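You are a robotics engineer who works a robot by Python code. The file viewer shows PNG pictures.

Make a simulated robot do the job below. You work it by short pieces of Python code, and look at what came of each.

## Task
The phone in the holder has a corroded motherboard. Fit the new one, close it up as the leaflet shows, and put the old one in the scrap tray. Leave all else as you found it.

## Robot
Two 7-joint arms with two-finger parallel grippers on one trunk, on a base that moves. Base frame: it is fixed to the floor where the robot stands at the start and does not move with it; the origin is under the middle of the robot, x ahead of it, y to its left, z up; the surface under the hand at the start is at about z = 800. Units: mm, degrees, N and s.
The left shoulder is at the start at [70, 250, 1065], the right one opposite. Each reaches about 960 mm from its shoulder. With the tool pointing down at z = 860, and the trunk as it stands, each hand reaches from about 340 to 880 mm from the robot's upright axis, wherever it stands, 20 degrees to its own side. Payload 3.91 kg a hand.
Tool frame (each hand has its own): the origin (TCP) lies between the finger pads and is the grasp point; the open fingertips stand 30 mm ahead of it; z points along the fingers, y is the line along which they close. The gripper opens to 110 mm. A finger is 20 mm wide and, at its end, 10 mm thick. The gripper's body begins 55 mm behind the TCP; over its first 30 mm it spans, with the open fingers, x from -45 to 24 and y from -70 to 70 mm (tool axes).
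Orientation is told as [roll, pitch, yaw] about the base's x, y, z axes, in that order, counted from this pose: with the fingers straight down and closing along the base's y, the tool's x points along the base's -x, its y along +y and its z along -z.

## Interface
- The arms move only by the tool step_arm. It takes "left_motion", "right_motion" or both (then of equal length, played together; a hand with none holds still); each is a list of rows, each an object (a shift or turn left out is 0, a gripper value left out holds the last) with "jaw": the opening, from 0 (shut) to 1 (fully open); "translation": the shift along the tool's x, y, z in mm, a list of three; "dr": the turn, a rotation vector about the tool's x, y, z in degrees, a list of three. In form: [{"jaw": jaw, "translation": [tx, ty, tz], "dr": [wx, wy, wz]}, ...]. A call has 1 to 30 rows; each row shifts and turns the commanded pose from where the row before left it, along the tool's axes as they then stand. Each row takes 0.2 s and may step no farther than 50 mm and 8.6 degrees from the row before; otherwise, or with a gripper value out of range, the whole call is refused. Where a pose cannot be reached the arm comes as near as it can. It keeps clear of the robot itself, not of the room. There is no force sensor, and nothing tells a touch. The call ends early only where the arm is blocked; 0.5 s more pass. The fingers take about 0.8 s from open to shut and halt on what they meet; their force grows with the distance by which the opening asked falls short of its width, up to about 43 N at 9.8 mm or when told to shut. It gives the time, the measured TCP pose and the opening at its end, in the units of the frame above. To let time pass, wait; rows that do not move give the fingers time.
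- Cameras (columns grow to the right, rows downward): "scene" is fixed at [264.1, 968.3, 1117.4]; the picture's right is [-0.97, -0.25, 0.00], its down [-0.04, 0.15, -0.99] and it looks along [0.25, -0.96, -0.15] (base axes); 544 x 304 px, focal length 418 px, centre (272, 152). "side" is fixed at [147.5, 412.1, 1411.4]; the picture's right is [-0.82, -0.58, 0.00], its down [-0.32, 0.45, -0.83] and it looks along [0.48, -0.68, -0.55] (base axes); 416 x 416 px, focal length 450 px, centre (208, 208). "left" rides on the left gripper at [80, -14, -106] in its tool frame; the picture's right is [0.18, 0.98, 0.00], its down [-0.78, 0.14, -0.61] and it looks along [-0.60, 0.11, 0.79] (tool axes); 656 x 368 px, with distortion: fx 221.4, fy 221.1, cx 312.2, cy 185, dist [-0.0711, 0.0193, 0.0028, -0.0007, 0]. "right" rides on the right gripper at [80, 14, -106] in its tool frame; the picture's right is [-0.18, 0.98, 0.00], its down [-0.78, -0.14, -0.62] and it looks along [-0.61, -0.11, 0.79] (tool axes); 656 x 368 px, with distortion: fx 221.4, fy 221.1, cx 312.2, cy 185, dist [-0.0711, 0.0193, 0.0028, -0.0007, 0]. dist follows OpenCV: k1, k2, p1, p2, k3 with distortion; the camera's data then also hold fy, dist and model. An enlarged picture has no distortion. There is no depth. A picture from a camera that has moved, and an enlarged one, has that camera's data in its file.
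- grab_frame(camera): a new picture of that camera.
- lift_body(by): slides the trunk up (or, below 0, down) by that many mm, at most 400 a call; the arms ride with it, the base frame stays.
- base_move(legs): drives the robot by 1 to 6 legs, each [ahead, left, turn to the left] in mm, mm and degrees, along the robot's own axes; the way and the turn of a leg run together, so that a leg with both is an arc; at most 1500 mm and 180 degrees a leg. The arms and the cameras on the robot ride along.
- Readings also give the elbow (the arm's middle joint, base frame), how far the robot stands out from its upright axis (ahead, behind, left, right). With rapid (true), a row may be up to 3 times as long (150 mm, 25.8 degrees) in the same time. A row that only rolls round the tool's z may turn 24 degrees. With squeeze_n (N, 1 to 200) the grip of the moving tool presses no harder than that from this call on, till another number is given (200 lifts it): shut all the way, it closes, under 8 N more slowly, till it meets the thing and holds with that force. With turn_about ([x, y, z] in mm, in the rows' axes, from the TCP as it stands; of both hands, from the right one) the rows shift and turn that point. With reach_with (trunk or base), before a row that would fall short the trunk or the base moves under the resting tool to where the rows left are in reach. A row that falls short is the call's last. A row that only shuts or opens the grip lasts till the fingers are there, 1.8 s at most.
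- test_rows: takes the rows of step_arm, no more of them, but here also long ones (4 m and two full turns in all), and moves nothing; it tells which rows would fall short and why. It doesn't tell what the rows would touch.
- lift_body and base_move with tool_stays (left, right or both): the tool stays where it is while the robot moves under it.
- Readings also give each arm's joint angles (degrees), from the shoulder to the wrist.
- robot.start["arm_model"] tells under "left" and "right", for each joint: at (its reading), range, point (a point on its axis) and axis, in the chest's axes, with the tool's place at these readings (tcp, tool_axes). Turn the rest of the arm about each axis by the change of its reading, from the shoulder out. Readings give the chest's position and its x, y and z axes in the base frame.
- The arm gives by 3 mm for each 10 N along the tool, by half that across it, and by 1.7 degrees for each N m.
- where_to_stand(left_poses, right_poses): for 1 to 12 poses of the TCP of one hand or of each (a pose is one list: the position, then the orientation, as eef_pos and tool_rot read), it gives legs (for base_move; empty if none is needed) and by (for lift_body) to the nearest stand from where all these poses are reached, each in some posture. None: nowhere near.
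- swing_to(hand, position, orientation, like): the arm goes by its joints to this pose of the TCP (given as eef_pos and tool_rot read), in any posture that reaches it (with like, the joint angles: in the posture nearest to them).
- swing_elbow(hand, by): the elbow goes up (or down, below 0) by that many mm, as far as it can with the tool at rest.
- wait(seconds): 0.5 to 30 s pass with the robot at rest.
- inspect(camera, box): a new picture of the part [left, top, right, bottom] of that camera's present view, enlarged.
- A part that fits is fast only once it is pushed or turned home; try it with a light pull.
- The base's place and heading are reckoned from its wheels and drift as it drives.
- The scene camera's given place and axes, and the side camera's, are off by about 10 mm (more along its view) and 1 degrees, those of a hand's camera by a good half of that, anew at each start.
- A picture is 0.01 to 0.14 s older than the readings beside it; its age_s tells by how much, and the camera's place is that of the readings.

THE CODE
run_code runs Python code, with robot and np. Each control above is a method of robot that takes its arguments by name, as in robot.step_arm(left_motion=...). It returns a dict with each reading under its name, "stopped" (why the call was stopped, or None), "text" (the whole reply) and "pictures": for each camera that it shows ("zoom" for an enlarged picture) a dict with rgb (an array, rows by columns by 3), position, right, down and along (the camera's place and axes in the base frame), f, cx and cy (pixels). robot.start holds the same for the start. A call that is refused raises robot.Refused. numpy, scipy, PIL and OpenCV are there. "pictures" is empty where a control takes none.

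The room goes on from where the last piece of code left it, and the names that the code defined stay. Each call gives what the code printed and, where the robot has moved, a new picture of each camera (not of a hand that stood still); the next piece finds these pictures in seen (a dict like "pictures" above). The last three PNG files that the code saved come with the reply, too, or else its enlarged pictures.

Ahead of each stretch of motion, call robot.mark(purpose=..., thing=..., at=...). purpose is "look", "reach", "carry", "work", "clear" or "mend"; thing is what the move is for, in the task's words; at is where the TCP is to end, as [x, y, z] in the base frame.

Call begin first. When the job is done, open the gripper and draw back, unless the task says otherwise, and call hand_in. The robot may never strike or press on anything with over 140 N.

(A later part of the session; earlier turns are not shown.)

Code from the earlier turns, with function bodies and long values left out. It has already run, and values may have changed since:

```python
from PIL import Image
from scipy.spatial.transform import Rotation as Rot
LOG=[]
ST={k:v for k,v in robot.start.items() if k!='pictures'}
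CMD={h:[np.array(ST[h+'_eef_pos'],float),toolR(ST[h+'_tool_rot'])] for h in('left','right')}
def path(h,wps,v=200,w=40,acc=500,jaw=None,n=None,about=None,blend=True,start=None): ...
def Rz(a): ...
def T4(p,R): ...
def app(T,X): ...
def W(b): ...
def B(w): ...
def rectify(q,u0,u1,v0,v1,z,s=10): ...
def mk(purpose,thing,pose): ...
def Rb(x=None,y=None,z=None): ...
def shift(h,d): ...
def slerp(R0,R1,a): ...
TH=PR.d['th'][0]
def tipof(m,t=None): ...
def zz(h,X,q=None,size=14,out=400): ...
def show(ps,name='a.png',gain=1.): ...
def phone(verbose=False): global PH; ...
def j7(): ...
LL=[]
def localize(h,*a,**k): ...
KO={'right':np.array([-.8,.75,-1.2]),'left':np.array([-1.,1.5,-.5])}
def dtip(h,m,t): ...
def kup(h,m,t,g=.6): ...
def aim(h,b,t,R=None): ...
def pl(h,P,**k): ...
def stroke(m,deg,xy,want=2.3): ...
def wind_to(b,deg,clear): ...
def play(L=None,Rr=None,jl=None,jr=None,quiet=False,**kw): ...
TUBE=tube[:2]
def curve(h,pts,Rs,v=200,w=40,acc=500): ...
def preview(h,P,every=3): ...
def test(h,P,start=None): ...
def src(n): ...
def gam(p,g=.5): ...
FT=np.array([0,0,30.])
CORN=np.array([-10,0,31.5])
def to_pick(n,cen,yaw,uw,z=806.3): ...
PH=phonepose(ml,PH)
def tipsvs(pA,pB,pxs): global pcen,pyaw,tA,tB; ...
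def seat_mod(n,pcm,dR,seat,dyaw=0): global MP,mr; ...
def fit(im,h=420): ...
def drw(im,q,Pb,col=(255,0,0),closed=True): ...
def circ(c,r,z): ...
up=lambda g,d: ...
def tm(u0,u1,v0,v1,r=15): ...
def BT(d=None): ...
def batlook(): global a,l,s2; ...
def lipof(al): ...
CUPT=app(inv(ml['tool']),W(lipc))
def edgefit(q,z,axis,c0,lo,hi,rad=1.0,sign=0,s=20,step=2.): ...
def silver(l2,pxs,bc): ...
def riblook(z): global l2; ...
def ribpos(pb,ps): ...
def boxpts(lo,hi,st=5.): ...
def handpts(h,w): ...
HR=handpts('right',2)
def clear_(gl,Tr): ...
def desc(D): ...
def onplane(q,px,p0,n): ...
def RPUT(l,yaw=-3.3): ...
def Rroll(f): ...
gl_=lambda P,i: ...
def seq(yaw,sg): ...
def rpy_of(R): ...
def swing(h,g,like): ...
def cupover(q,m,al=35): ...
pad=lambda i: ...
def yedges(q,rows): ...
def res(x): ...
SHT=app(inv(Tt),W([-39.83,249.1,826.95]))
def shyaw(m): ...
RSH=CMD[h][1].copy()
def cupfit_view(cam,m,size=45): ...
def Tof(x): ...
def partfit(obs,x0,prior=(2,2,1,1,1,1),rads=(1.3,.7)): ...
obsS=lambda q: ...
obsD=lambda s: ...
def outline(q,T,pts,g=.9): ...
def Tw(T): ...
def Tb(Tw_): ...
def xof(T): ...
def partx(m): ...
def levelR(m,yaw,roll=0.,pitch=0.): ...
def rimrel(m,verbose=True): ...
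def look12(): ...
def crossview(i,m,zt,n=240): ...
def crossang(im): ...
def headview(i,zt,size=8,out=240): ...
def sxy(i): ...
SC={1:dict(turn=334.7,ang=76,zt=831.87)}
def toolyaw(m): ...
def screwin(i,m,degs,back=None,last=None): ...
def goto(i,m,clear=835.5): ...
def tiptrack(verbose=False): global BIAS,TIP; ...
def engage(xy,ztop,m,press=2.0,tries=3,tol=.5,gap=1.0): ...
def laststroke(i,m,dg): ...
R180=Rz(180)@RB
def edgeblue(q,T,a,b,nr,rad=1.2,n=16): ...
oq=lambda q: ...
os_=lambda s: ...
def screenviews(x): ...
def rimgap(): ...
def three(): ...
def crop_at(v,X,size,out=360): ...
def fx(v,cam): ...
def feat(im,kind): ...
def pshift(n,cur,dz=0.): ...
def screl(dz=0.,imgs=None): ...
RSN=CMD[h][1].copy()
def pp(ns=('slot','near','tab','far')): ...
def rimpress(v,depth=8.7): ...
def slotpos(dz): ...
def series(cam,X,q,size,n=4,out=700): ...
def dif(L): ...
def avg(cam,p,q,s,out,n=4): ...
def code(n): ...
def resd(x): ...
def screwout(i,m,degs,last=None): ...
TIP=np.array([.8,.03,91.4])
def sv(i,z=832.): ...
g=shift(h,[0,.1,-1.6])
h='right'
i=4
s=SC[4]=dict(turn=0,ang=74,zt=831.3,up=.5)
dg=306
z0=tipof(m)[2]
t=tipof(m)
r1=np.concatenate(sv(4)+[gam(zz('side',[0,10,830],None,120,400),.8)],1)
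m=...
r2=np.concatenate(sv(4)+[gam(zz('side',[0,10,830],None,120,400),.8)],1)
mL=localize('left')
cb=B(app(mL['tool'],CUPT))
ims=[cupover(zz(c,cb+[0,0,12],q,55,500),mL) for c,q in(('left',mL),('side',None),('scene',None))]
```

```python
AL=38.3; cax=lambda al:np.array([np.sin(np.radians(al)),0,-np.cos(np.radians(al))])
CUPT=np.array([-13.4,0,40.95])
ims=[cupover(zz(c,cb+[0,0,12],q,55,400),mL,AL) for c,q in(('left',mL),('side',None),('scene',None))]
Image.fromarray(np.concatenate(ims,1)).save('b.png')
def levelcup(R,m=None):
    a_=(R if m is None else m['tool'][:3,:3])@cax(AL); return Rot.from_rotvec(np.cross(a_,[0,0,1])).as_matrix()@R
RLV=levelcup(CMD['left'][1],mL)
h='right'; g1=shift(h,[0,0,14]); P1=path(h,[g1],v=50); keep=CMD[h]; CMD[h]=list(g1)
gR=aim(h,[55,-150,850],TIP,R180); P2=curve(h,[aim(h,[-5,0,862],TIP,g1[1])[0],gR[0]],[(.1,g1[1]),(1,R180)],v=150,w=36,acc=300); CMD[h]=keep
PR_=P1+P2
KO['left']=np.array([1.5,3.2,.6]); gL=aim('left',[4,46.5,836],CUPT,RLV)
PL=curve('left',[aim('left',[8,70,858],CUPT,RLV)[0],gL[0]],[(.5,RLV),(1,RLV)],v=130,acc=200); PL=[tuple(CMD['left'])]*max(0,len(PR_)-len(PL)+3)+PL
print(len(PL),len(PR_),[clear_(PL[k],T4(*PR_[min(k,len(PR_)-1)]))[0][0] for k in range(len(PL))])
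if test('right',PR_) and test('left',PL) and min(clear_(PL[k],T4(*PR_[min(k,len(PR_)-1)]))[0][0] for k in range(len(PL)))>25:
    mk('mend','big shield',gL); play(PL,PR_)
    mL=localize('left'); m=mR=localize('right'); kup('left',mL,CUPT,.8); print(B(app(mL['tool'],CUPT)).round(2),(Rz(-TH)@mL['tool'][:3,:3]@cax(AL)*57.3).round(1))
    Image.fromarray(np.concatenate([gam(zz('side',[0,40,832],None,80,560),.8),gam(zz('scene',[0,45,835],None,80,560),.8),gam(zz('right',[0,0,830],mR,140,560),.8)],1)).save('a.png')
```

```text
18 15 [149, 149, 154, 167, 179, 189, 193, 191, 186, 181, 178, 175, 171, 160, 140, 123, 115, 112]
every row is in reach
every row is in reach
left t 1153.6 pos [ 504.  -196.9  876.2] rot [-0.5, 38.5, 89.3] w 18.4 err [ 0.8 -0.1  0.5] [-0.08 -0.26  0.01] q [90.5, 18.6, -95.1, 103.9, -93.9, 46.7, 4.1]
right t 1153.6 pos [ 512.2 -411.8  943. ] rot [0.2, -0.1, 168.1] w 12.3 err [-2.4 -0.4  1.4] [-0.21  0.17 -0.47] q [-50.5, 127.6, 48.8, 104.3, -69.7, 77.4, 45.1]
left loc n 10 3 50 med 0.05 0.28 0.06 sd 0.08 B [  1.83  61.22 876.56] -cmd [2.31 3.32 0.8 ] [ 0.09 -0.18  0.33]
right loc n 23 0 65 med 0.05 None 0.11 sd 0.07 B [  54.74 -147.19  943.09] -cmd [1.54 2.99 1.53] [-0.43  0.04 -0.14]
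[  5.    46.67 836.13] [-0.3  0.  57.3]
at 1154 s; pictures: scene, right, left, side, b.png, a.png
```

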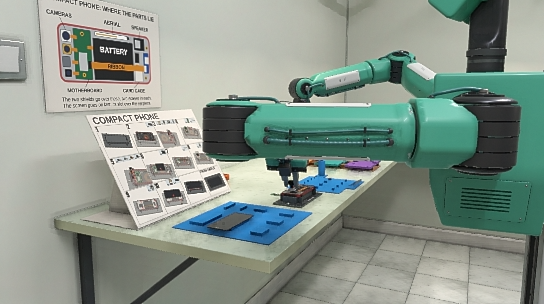

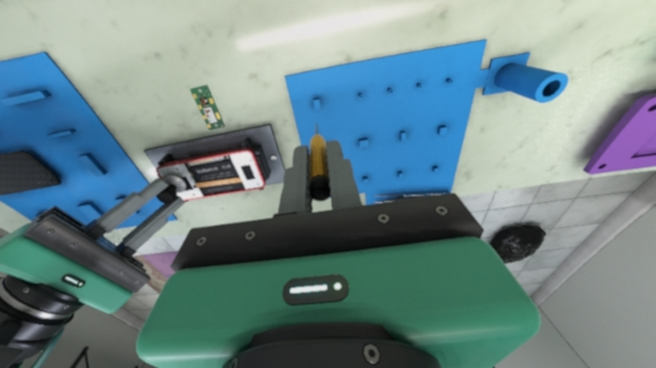

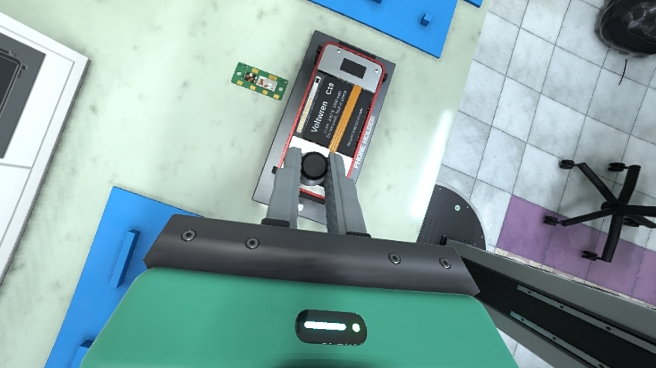

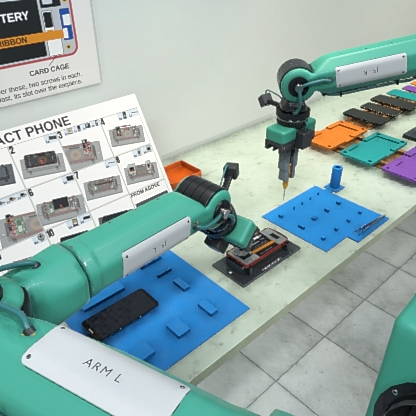

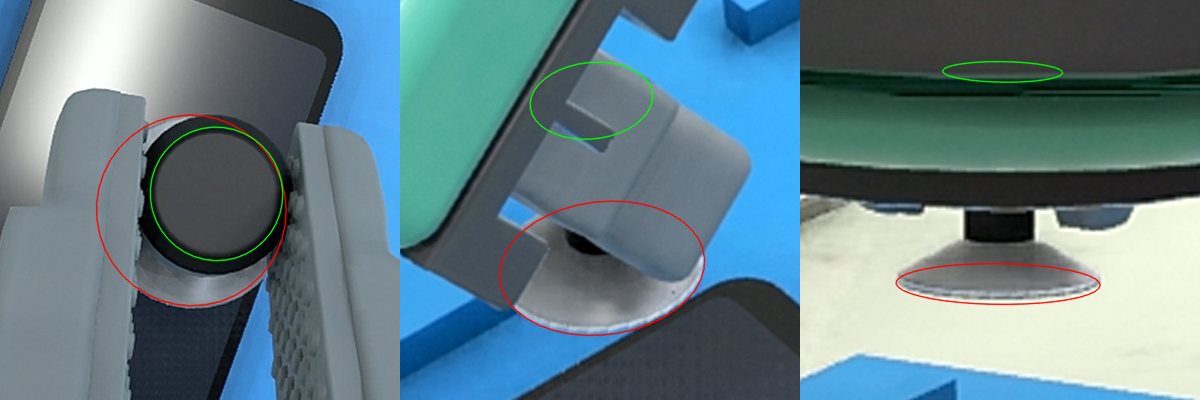

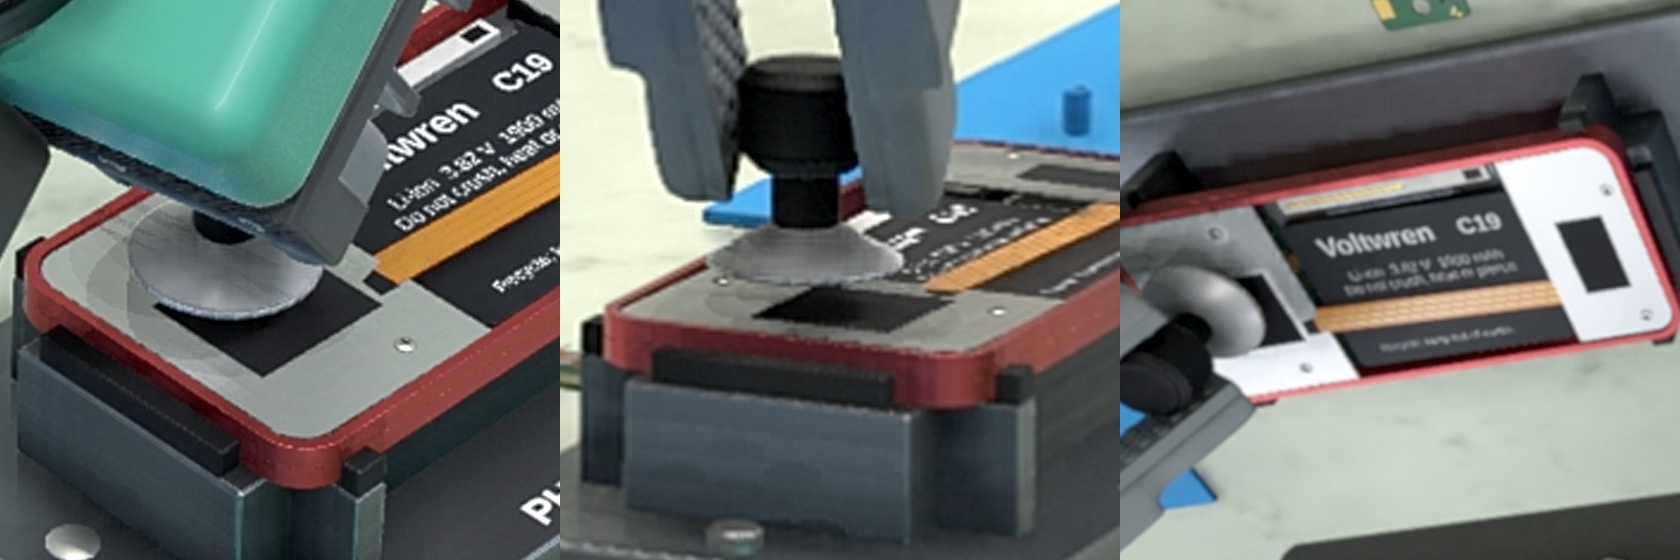

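```python
h='left'
def ribview(m,name=None,z=829.8):
    q=zz('left',[-8,-10,829],m,110,1100); im=gam(dict(rgb=rectify(q,-31,31,-68,40,z,10)),.8)
    if name: Image.fromarray(im).save(name)
    return im
r0=ribview(mL)
g0=aim(h,[4.3,46.5,831.2],CUPT); g=aim(h,[4.3,46.5,830.3-5.4],CUPT)
mk('mend','big shield',g); play(path(h,[g0],v=15)+path(h,[g],v=7,acc=50,start=g0)+[g])
mL=localize(h); print(B(app(mL['tool'],CUPT)).round(2))
Image.fromarray(np.concatenate([gam(zz('side',[0,40,832],None,80,560),.8),gam(zz('scene',[0,45,835],None,80,560),.8),gam(zz('right',[0,0,830],mR,140,560),.8)],1)).save('a.png')
Image.fromarray(np.concatenate([r0[200:],ribview(mL)[200:]])).save('b.png')
```

```text
left t 1155.5 pos [ 503.6 -197.9  871.5] rot [-0.7, 39.1, 89.1] w 18.3 err [ 0.8 -1.   6.9] [-0.68 -0.41 -0.07] q [89.6, 18.8, -95.3, 103.9, -95.0, 45.7, 4.1]
left loc n 10 3 49 med 0.05 0.29 0.1 sd 0.08 B [  1.08  60.48 871.23] -cmd [2.01 2.73 6.65] [-0.61 -0.47  0.3 ]
[  4.44  45.43 831.  ]
at 1166 s; pictures: scene, left, side, a.png, b.png
```

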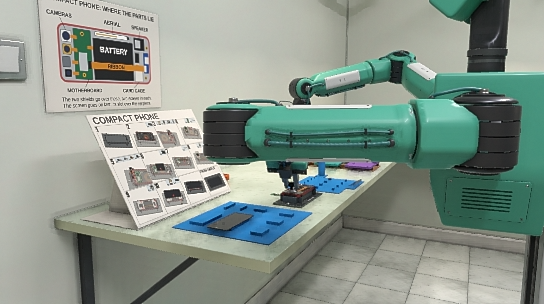

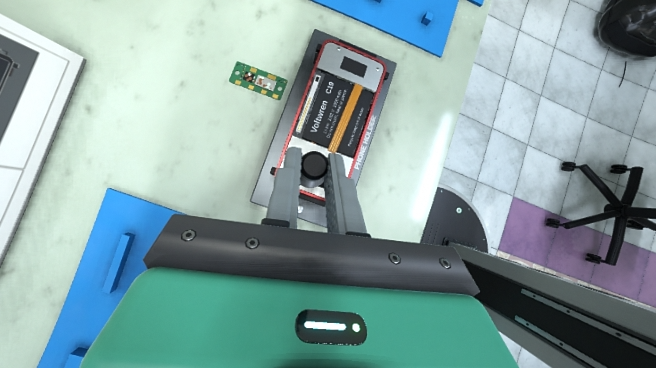

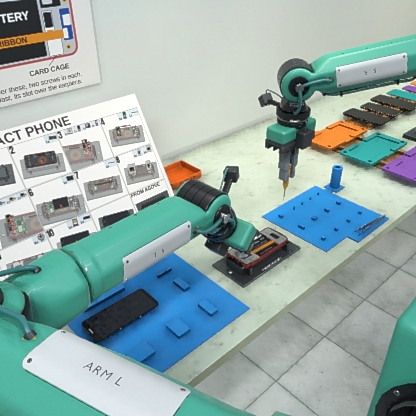

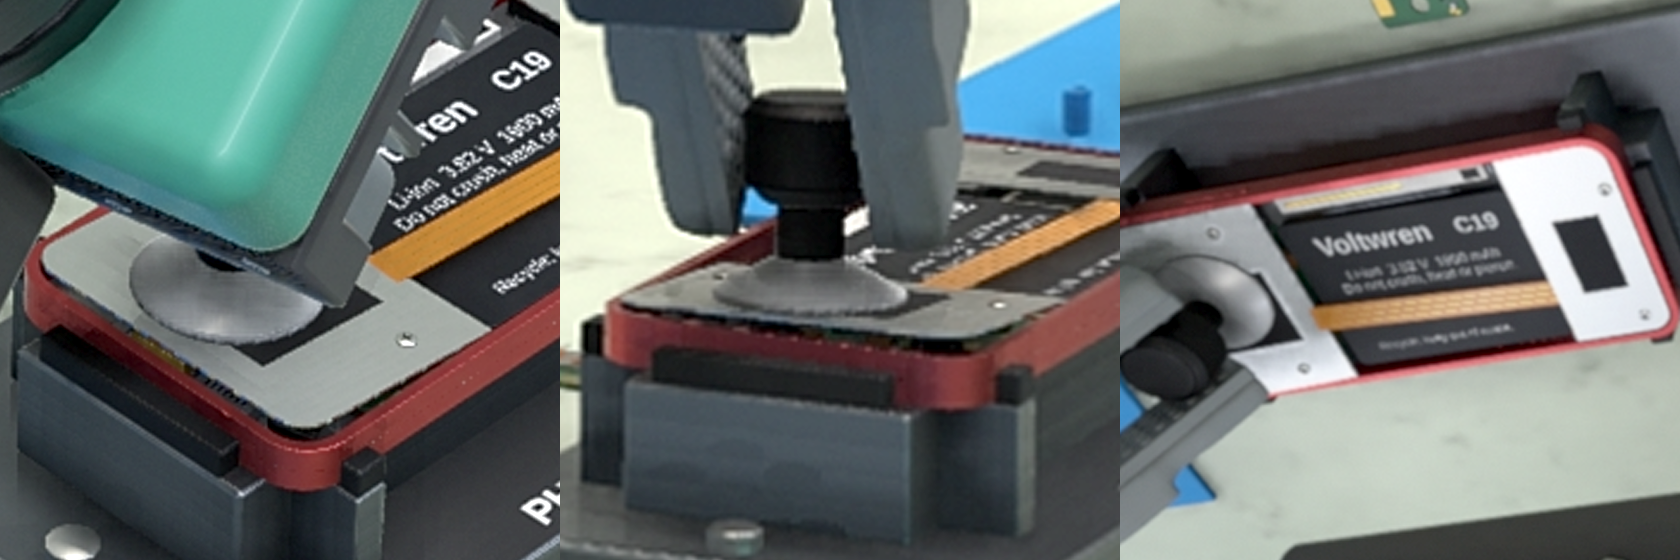

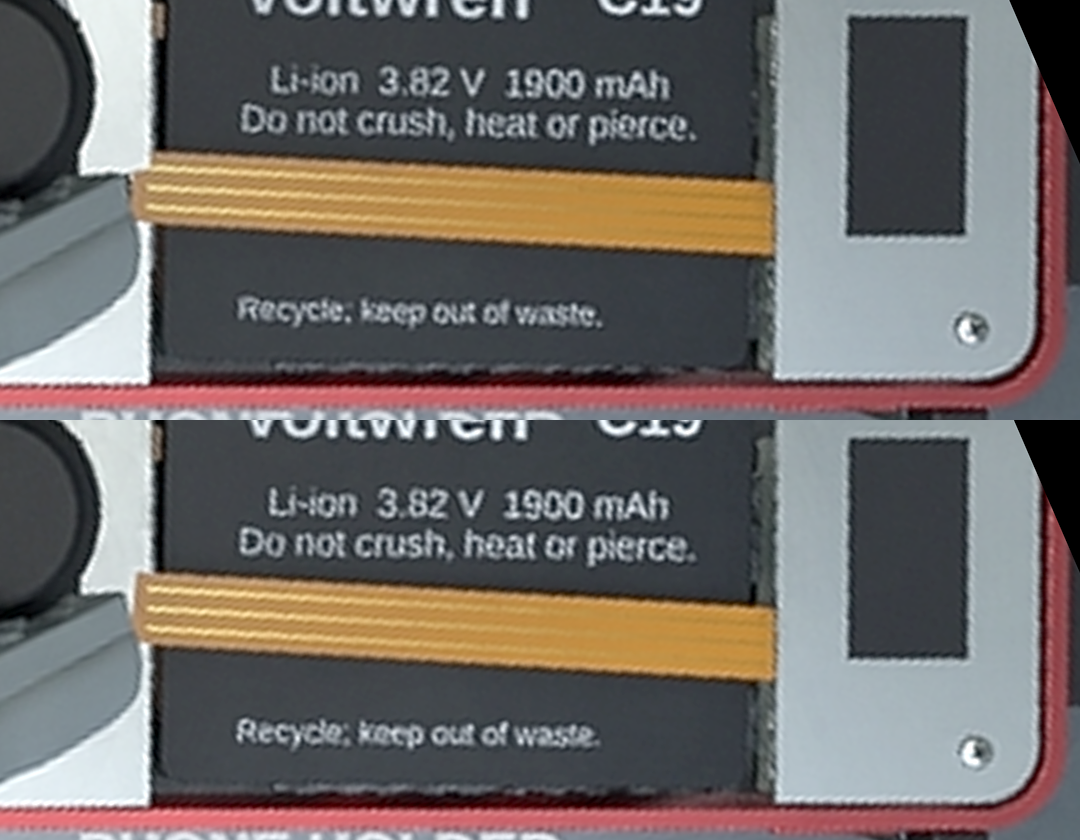

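```python
h='left'
g=aim(h,[4.3,46.,834.0],CUPT); mk('mend','big shield',g); play(path(h,[g],v=10,acc=50))
mL=localize(h); print(B(app(mL['tool'],CUPT)).round(2)); pp(('near','tab'))
Image.fromarray(np.concatenate([gam(zz('side',[0,40,832],None,80,560),.8),gam(zz('scene',[0,45,835],None,80,560),.8),gam(zz('right',[0,0,830],mR,140,560),.8)],1)).save('a.png')
```

```text
left t 1167.9 pos [ 503.6 -197.6  872.9] rot [-0.5, 38.5, 89.3] w 18.3 err [ 1.  -0.3 -0.7] [-0.08 -0.26  0.01] q [90.1, 18.5, -95.1, 104.0, -94.5, 46.6, 4.4]
left loc n 10 1 48 med 0.04 0.51 0.11 sd 0.08 B [  0.78  60.24 873.32] -cmd [ 1.74  2.97 -0.32] [-0.01 -0.28  0.36]
[  4.02  45.62 832.92]
{'near': ([0.93, -1.6], 0.995), 'tab': ([0.56, -1.49], 0.995)}
at 1178 s; pictures: scene, side, a.png
```

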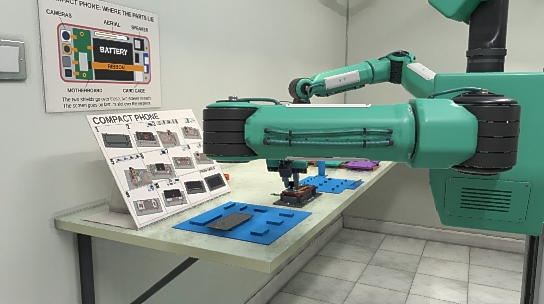

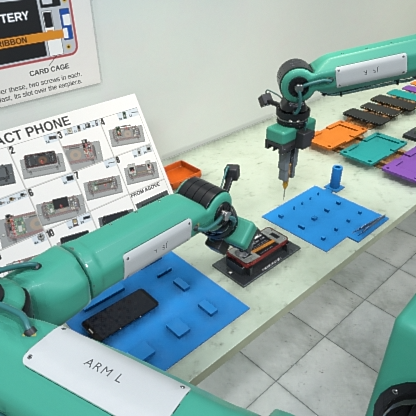

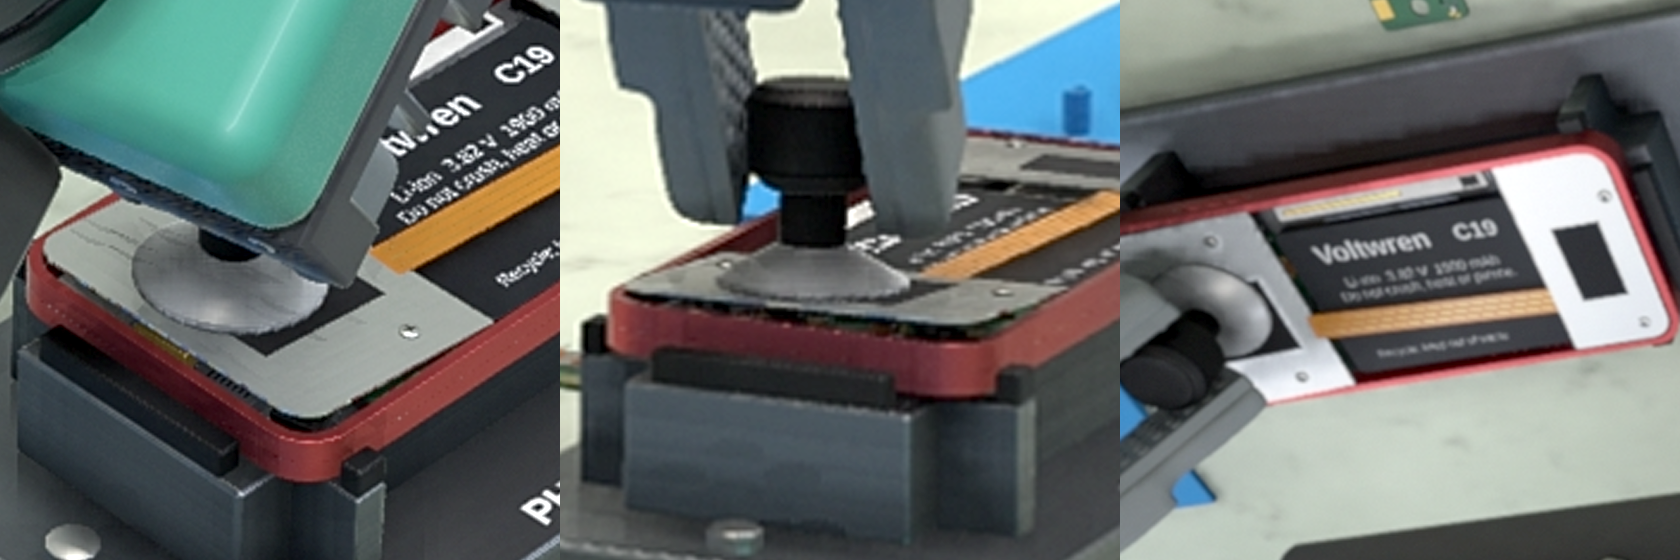

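```python
h='left'
g=shift(h,[-.1,.1,-2.6]); mk('mend','phone',g); play(path(h,[g],v=6,acc=40))
mL=localize(h); print(B(app(mL['tool'],CUPT)).round(2),dtip(h,mL,CUPT).round(2)); pp(('near','tab'))
ims=[zz('scene',[0,50,832],None,70,700) for k in range(4)]
Image.fromarray(np.concatenate([gam(k,.7)[250:480] for k in ims],0)).save('a.png')
Image.fromarray(ribview(mL)).save('b.png'); print(ST['time_s'])
```

```text
left t 1179.6 pos [ 502.4 -197.6  872.6] rot [-0.1, 38.4, 89.7] w 18.3 err [-0.2 -0.4  1.6] [0.02 0.05 0.16] q [89.8, 18.6, -95.1, 103.7, -94.2, 46.5, 4.1]
left loc n 10 2 47 med 0.05 0.48 0.07 sd 0.08 B [  1.15  60.34 871.5 ] -cmd [2.22 3.01 0.49] [-0.18  0.2   0.4 ]
[  4.07  45.6  831.12] [2.18 2.9  0.52]
{'near': ([-0.38, 0.15], 0.996), 'tab': ([-0.34, 0.02], 0.998)}
1179.6
at 1191 s; pictures: scene, side, a.png, b.png
```

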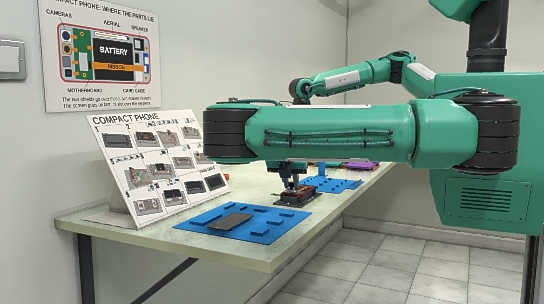

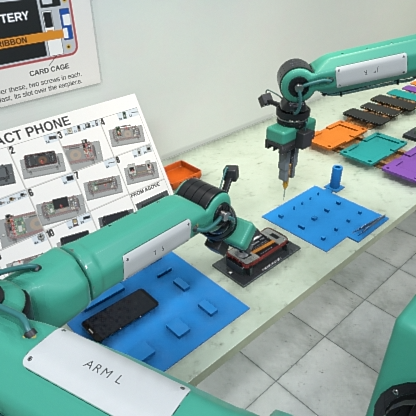

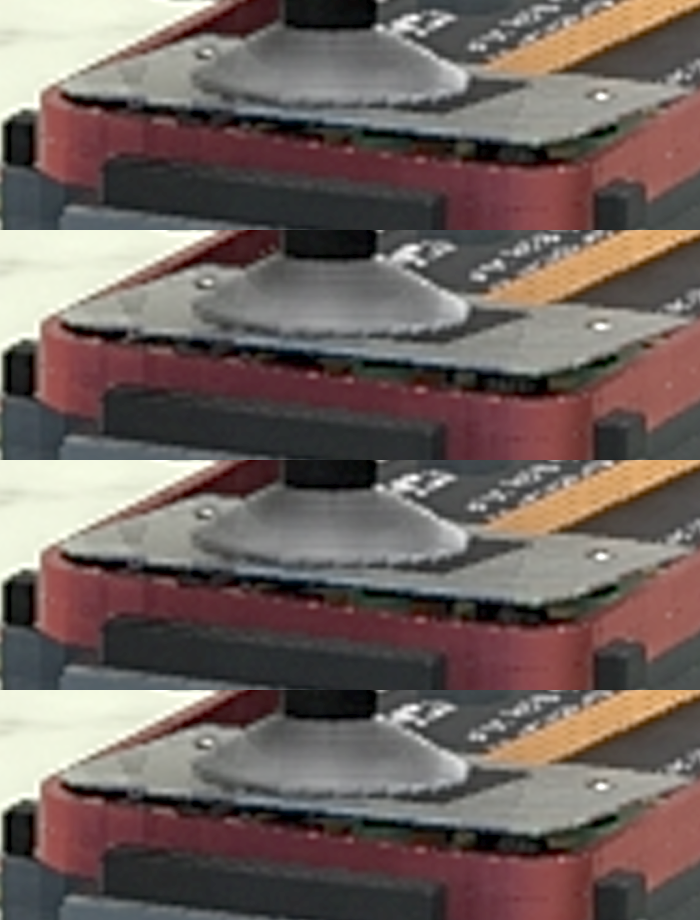

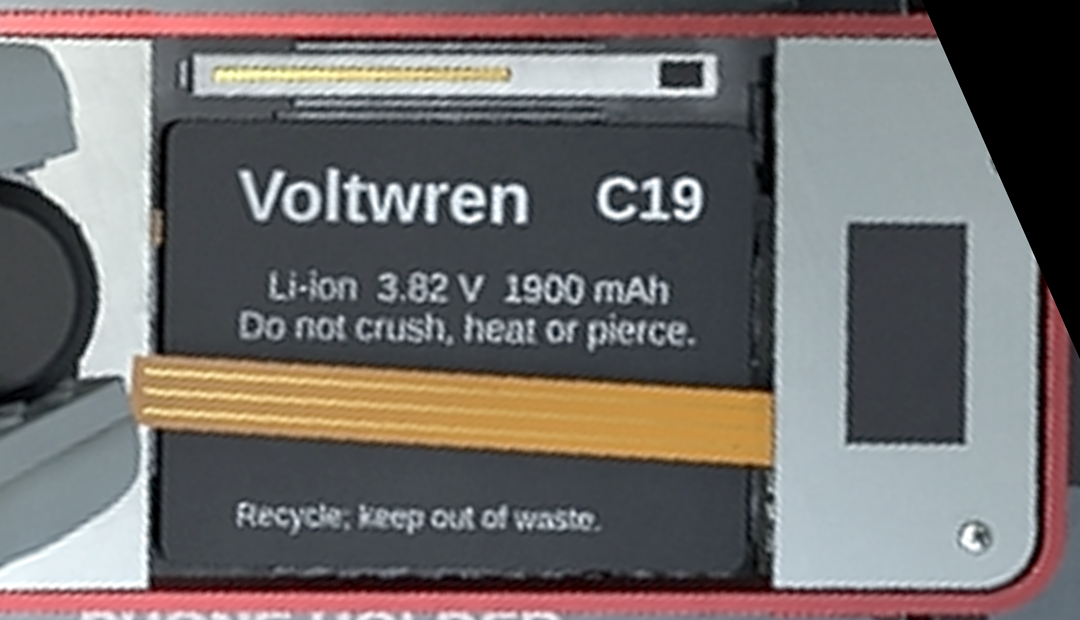

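```python
h='right'; tiptrack(True)
RT=R180@Rot.from_rotvec([0,np.arctan2(-TIP[0]+.2,91.4),0]).as_matrix(); RT=Rot.from_rotvec(Rz(TH)@np.radians([.4,0,0])).as_matrix()@RT
KO[h]=np.array([.8,1.2,3.5]); g=aim(h,[*TUBE[:2],866],TIP,RT)
P=curve(h,[aim(h,[54,-320,884],TIP,RT)[0],g[0]],[(.8,RT),(1,RT)],v=170,acc=300); print([B(p+R@TIP).round(0).tolist() for p,R in P])
if test(h,P):
    mk('carry','screwdriver',aim(h,[*TUBE[:2],803.5],TIP,RT)); play(Rr=P); m=localize(h); print(tipof(m).round(2),B(m['tool'][:3,3]).round(2))
    kup(h,m,TIP,.9)
    if np.hypot(*(tipof(m)[:2]-TUBE[:2]))<3.5:
        g0=aim(h,[*TUBE[:2],856],TIP); g=aim(h,[*TUBE[:2],836],TIP); play(Rr=path(h,[g0,g],v=50,acc=150)); m=localize(h); print(tipof(m).round(2),B(m['tool'][:3,3]).round(2))
    q=zz(h,[*TUBE[:2],860],m,45,500); s=zz('side',[*TUBE[:2],865],None,45,500); show([gam(q,.8),gam(s,.8)],'a.png')
```

```text
tip [ 1.17 -0.19 91.4 ] score 0.73 
[[54.0, -155.0, 851.0], [54.0, -170.0, 854.0], [54.0, -196.0, 858.0], [54.0, -227.0, 864.0], [54.0, -258.0, 869.0], [53.0, -290.0, 875.0], [53.0, -321.0, 877.0], [54.0, -346.0, 870.0], [54.0, -361.0, 864.0], [54.0, -366.0, 862.0]]
every row is in reach
right t 1197.7 pos [ 469.4 -624.9  956.7] rot [-0.2, -0.4, 168.2] w 12.3 err [-2.9 -1.4  2.6] [-0.27 -0.12 -0.37] q [-44.2, 110.1, 43.2, 90.3, -75.7, 87.5, 17.7]
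right loc n 23 0 72 med 0.08 None 0.16 sd 0.1 B [  55.51 -364.25  957.3 ] -cmd [1.72 2.2  3.37] [-0.51 -0.15 -0.08]
[  56.02 -364.12  865.9 ] [  55.51 -364.25  957.3 ]
right t 1207.5 pos [ 468.  -624.6  927.6] rot [-0.2, -0.4, 168.1] w 12.3 err [-3.1 -1.1  3.4] [-0.27 -0.12 -0.47] q [-46.0, 109.5, 41.6, 91.3, -76.6, 84.0, 18.0]
right loc n 20 0 54 med 0.06 None 0.15 sd 0.07 B [  54.03 -365.32  927.65] -cmd [1.43 1.38 3.61] [-0.52 -0.15 -0.06]
[  54.54 -365.21  836.24] [  54.03 -365.32  927.65]
at 1216 s; pictures: scene, right, side, a.png
```

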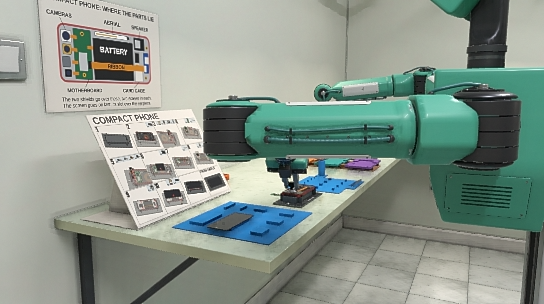

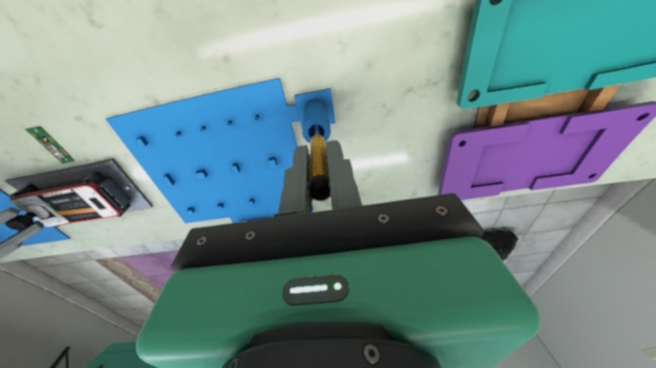

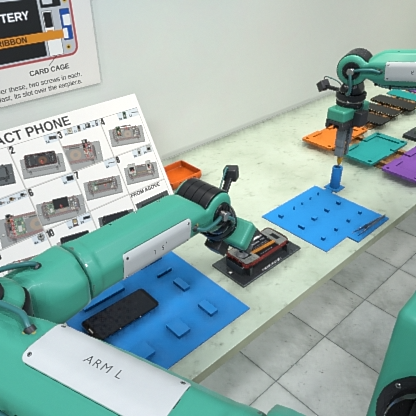

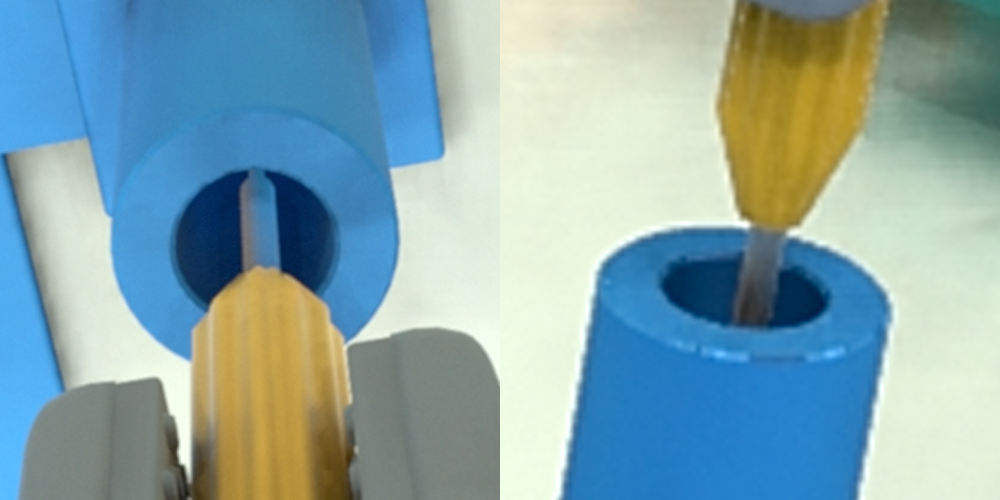

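```python
h='right'
g0=shift(h,[.4,.8,-6]); g=shift(h,[.5,.8,-31.6]); mk('carry','screwdriver',g)
play(Rr=path(h,[g0,g],v=40,acc=150)); m=localize(h); print(tipof(m).round(2),B(m['tool'][:3,3]).round(2))
if np.hypot(*(tipof(m)[:2]-TUBE[:2]))<1.8 and tipof(m)[2]<806:
    g1=shift(h,[0,0,55]); mk('clear','screwdriver',g1); play(Rr=[tuple(CMD[h])]*2+path(h,[g1],v=110,acc=300),jr=[26,30])
show([gam(zz('side',[*TUBE[:2],865],None,130,500),.8),gam(zz('side',[0,20,830],None,110,500),.8)],'a.png')
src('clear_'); print({k:(v.min(0).round(0),v.max(0).round(0)) for k,v in HR.items()})
def rpose(u,v,z,tilt,side):
    a=np.radians(tilt); R=Rb(y=[side,0,0],z=[0,np.sin(a),-np.cos(a)]); return (W([u,v,z])-R@FT,R)
for side,tilt,v in((-1,0,-15),(-1,0,5),(-1,6,0),(-1,6,10),(1,6,-25),(1,25,0),(1,35,10)):
    g=rpose(-10,v,830,tilt,side); print(side,tilt,v,clear_(tuple(CMD['left']),T4(*g))[:2])
```

```text
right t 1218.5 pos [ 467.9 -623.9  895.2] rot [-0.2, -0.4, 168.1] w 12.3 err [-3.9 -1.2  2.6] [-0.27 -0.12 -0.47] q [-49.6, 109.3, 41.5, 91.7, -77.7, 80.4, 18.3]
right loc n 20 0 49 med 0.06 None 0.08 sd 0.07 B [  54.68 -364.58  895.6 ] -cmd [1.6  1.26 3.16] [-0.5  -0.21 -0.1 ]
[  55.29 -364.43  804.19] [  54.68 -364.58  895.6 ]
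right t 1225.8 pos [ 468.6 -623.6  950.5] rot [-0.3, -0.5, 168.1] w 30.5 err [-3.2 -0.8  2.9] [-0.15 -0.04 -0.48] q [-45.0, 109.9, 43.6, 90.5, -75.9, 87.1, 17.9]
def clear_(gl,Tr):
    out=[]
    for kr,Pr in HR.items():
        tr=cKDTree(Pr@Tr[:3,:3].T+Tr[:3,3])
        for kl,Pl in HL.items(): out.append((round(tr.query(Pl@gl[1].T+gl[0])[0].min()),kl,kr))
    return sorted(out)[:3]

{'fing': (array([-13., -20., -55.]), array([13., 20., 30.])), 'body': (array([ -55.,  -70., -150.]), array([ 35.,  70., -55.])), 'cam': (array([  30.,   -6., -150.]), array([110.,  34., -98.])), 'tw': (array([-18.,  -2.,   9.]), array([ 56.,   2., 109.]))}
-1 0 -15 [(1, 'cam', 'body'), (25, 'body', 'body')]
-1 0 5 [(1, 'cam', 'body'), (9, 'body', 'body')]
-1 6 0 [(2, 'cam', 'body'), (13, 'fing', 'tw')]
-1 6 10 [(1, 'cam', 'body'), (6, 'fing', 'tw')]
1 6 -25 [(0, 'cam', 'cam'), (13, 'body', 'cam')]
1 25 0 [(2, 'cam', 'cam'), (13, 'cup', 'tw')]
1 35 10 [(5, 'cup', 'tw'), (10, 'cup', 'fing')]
at 1227 s; pictures: scene, right, side, a.png
```

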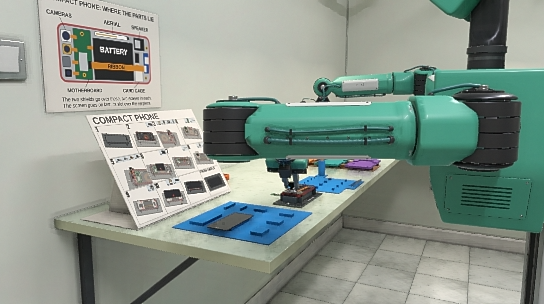

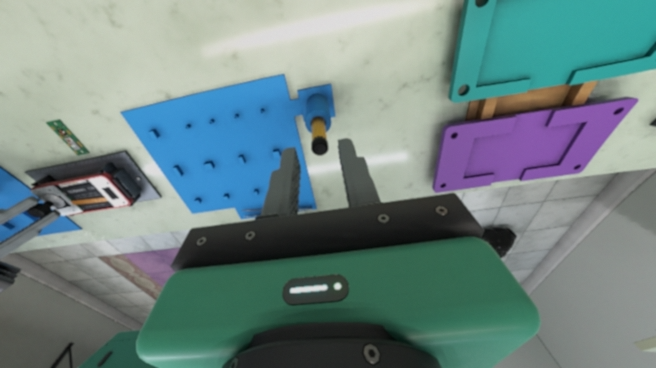

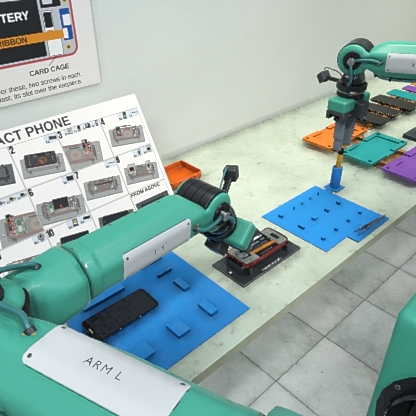

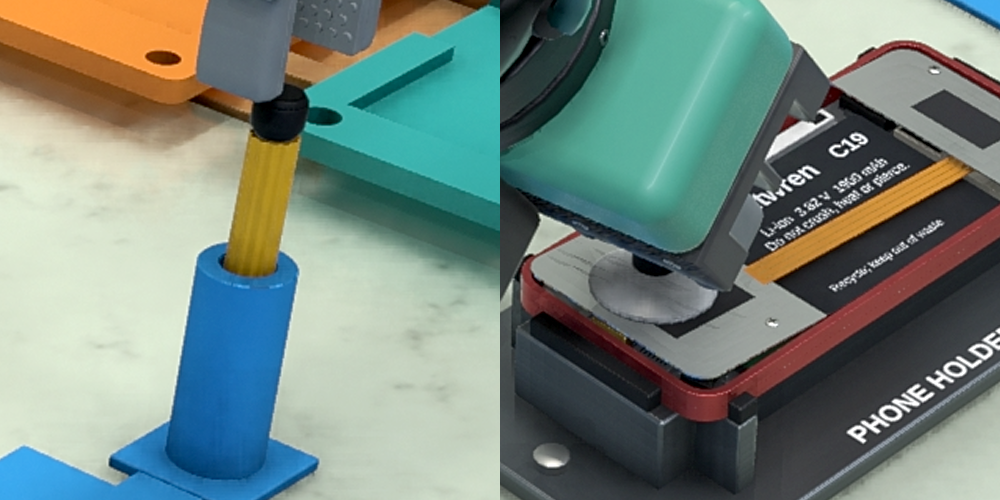

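```python
h='right'; HR.pop('tw',None); print(CORN)
a_=np.radians(42); RP=Rb(y=[1,0,0],z=[0,np.sin(a_),-np.cos(a_)])
KO[h]=np.array([.3,1.,1.]); g=aim(h,[-9.,2,838],CORN,RP); gp=aim(h,[-9.,2,826],CORN,RP); print(clear_(tuple(CMD['left']),T4(*gp)))
P=curve(h,[aim(h,[30,-250,935],CORN,slerp(CMD[h][1],RP,.4))[0],aim(h,[-9,-30,868],CORN,RP)[0],g[0]],[(.75,RP),(1,RP)],v=190,w=36,acc=300)
print([B(p+R@CORN).round(0).tolist() for p,R in P]); cl=min(clear_(tuple(CMD['left']),T4(*p))[0][0] for p in P); print(cl); preview(h,P,4)
if cl>12 and test(h,P):
    mk('mend','ribbon',g); play(Rr=P,jr=[30,30,25,15,5,1],squeeze_n=20)
    m=localize(h); print(B(app(m['tool'],CORN)).round(2),(Rz(-TH)@m['tool'][:3,1]).round(3)); mL=localize('left')
    Image.fromarray(np.concatenate([gam(zz('side',[-9,10,832],None,70,560),.8),gam(zz('scene',[-9,20,833],None,70,560),.8),gam(zz('right',[-9,15,830],m,70,560),.8)],1)).save('a.png')
```

```text
[-10.    0.   31.5]
[(15, 'cup', 'fing'), (19, 'fing', 'fing'), (31, 'cam', 'cam')]
[[42.0, -363.0, 916.0], [41.0, -354.0, 918.0], [40.0, -339.0, 920.0], [38.0, -319.0, 923.0], [35.0, -299.0, 926.0], [33.0, -278.0, 929.0], [30.0, -258.0, 929.0], [27.0, -237.0, 927.0], [25.0, -217.0, 923.0], [21.0, -196.0, 917.0], [18.0, -176.0, 911.0], [15.0, -156.0, 905.0], [11.0, -136.0, 899.0], [8.0, -116.0, 894.0], [4.0, -96.0, 888.0], [-1.0, -70.0, 880.0], [-7.0, -37.0, 868.0], [-9.0, -15.0, 852.0], [-9.0, -3.0, 841.0], [-9.0, 1.0, 837.0]]
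13
every row is in reach
[-46. 111.  44.  90. -75.  86.  16.] 0.0 [  53. -363.  948.] [[-305.0, -457.0, 1160.0], [53.0, -366.0, 1138.0]]
[-45. 107.  48.  99. -72.  80.   4.] 0.0 [  41. -300.  959.] [[-322.0, -467.0, 1147.0], [23.0, -331.0, 1145.0]]
[-49. 105.  52. 107. -65.  70. -16.] 0.0 [  27. -222.  956.] [[-326.0, -470.0, 1135.0], [-1.0, -292.0, 1130.0]]
[-57. 107.  55. 111. -56.  59. -42.] 0.0 [  11. -146.  931.] [[-308.0, -466.0, 1126.0], [-6.0, -254.0, 1087.0]]
[-66. 115.  57. 115. -50.  47. -58.] 0.0 [ -7. -51. 898.] [[-254.0, -440.0, 1129.0], [-7.0, -178.0, 1039.0]]
every row is in reach
right t 1236.0 pos [ 479.6 -266.   867.8] rot [0.0, 41.6, -101.8] w 0.2 err [-1.1 -1.8  0.7] [-0.35  0.1  -0.38] q [-56.4, 126.0, 38.8, 116.8, -38.8, 32.9, -65.2]
right loc n 6 1 62 med 0.07 0.45 0.08 sd 0.11 B [ -8.08 -12.42 868.56] -cmd [1.18 0.25 1.45] [-0.3   0.07 -0.1 ]
[ -8.08   1.06 838.39] [ 1.    -0.001 -0.001]
left loc n 9 2 43 med 0.07 0.49 0.05 sd 0.1 B [  1.31  60.69 871.63] -cmd [2.38 3.36 0.62] [-0.1   0.27  0.44]
at 1254 s; pictures: scene, right, side, a.png
```

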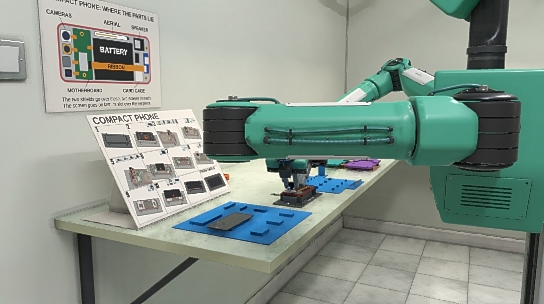

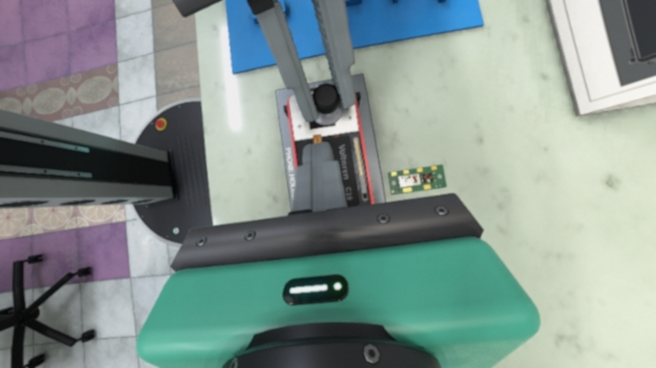

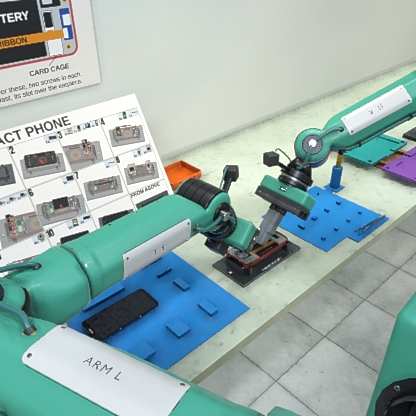

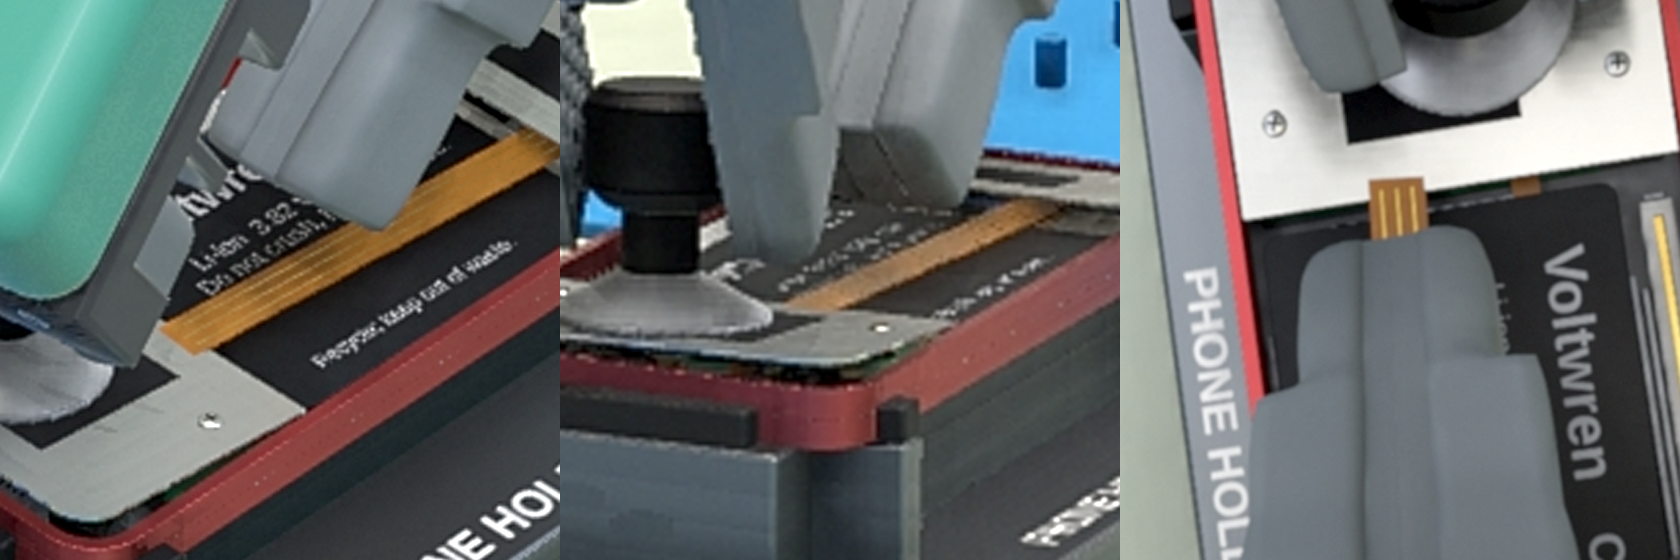

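```python
h='right'; kup(h,m,CORN,.8)
def rv(name='a.png'):
    Image.fromarray(np.concatenate([gam(zz('side',[-9,22,831],None,60,560),.8),gam(zz('scene',[-5,38,832],None,70,560),.8),gam(zz('right',[-9,25,830],m,50,560),.8)],1)).save(name)
g0=aim(h,[-8.8,2.5,832],CORN); g=aim(h,[-8.8,2.5,827.6],CORN); mk('mend','ribbon',g)
play(Rr=path(h,[g0],v=18)+path(h,[g],v=7,acc=50,start=g0))
m=localize(h); print(B(app(m['tool'],CORN)).round(2),dtip(h,m,CORN).round(2),KO[h].round(2)); rv()
```

```text
right t 1255.7 pos [ 479.4 -264.6  861.4] rot [0.4, 41.9, -101.5] w 0.2 err [-0.9 -1.7  5. ] [-0.11 -0.25 -0.35] q [-56.0, 127.5, 36.2, 116.8, -35.8, 30.4, -68.7]
right loc n 5 2 66 med 0.09 0.17 0.11 sd 0.13 B [ -8.68 -11.29 861.27] -cmd [1.17 0.1  4.84] [-0.17  0.04 -0.08]
[ -8.67   2.26 831.12] [1.17 0.01 4.8 ] [0.99 0.27 1.3 ]
at 1265 s; pictures: scene, right, side, a.png
```

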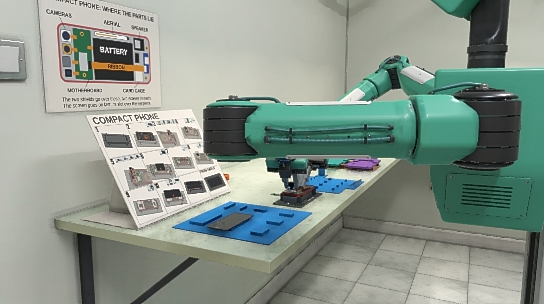

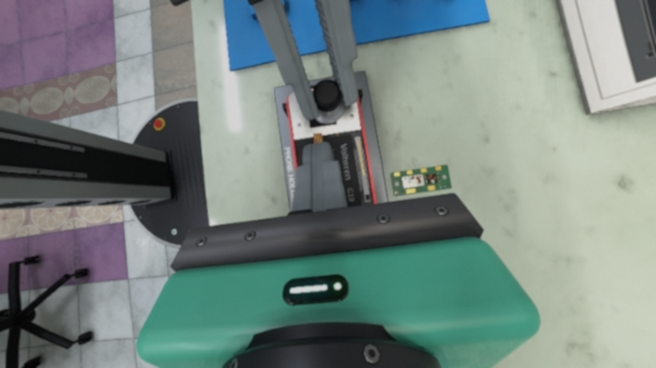

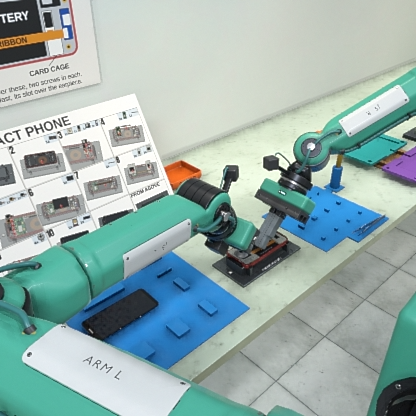

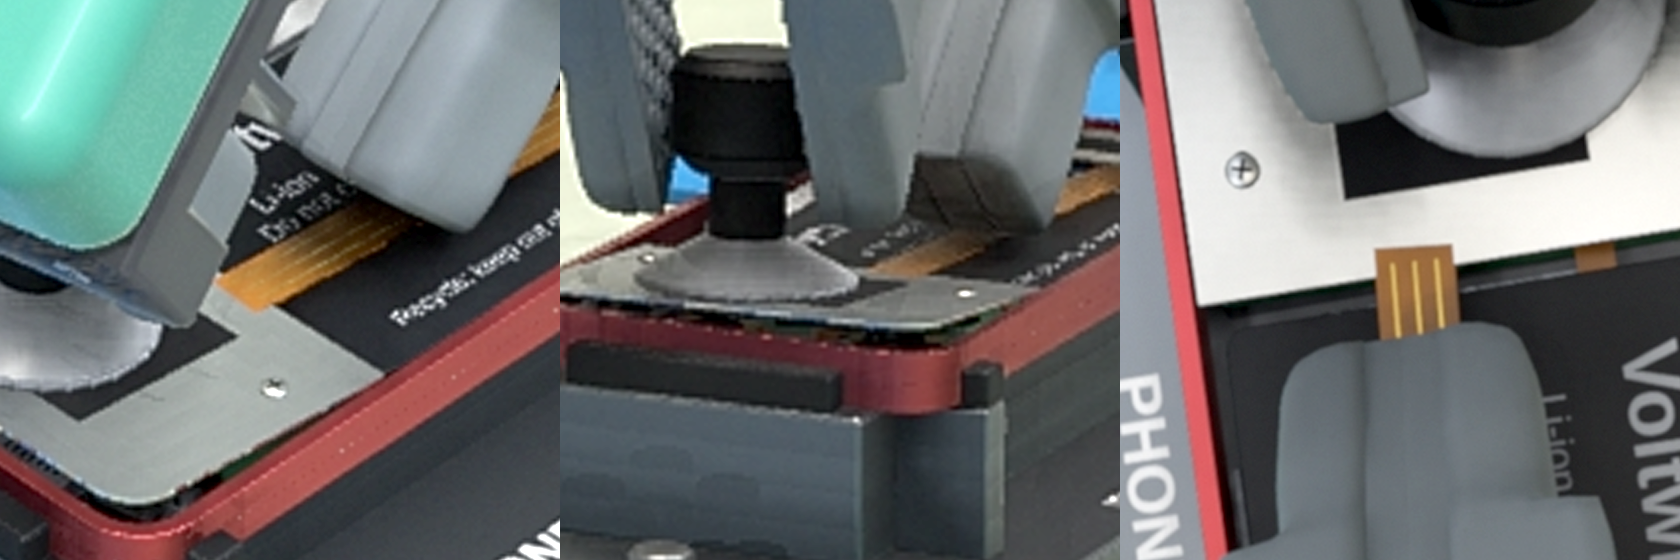

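```python
h='right'
def stripend(m):
    q=zz('right',[-9,26,830],m,24,480); im=rectify(q,-19,1,17,35,830.4,20); return gam(dict(rgb=im),.8)
e0=stripend(m)
g=shift(h,[-.8,-4.,0]); mk('mend','ribbon',g); play(Rr=path(h,[g],v=4,acc=30))
m=localize(h); print(B(app(m['tool'],CORN)).round(2),dtip(h,m,CORN).round(2)); rv(); Image.fromarray(np.concatenate([e0,stripend(m)],1)).save('b.png')
```

```text
right t 1271.2 pos [ 476.9 -267.1  861. ] rot [0.7, 42.3, -101.6] w 0.2 err [-1.8 -0.4  4.6] [ 0.24 -0.55 -0.65] q [-56.1, 126.9, 36.3, 116.8, -35.7, 30.5, -69.1]
right loc n 5 1 61 med 0.1 0.08 0.17 sd 0.16 B [ -9.35 -13.76 862.03] -cmd [1.3  1.67 5.6 ] [-0.    0.05 -0.31]
[ -9.29  -0.12 831.92] [1.35 1.67 5.6 ]
at 1282 s; pictures: scene, right, side, a.png, b.png
```

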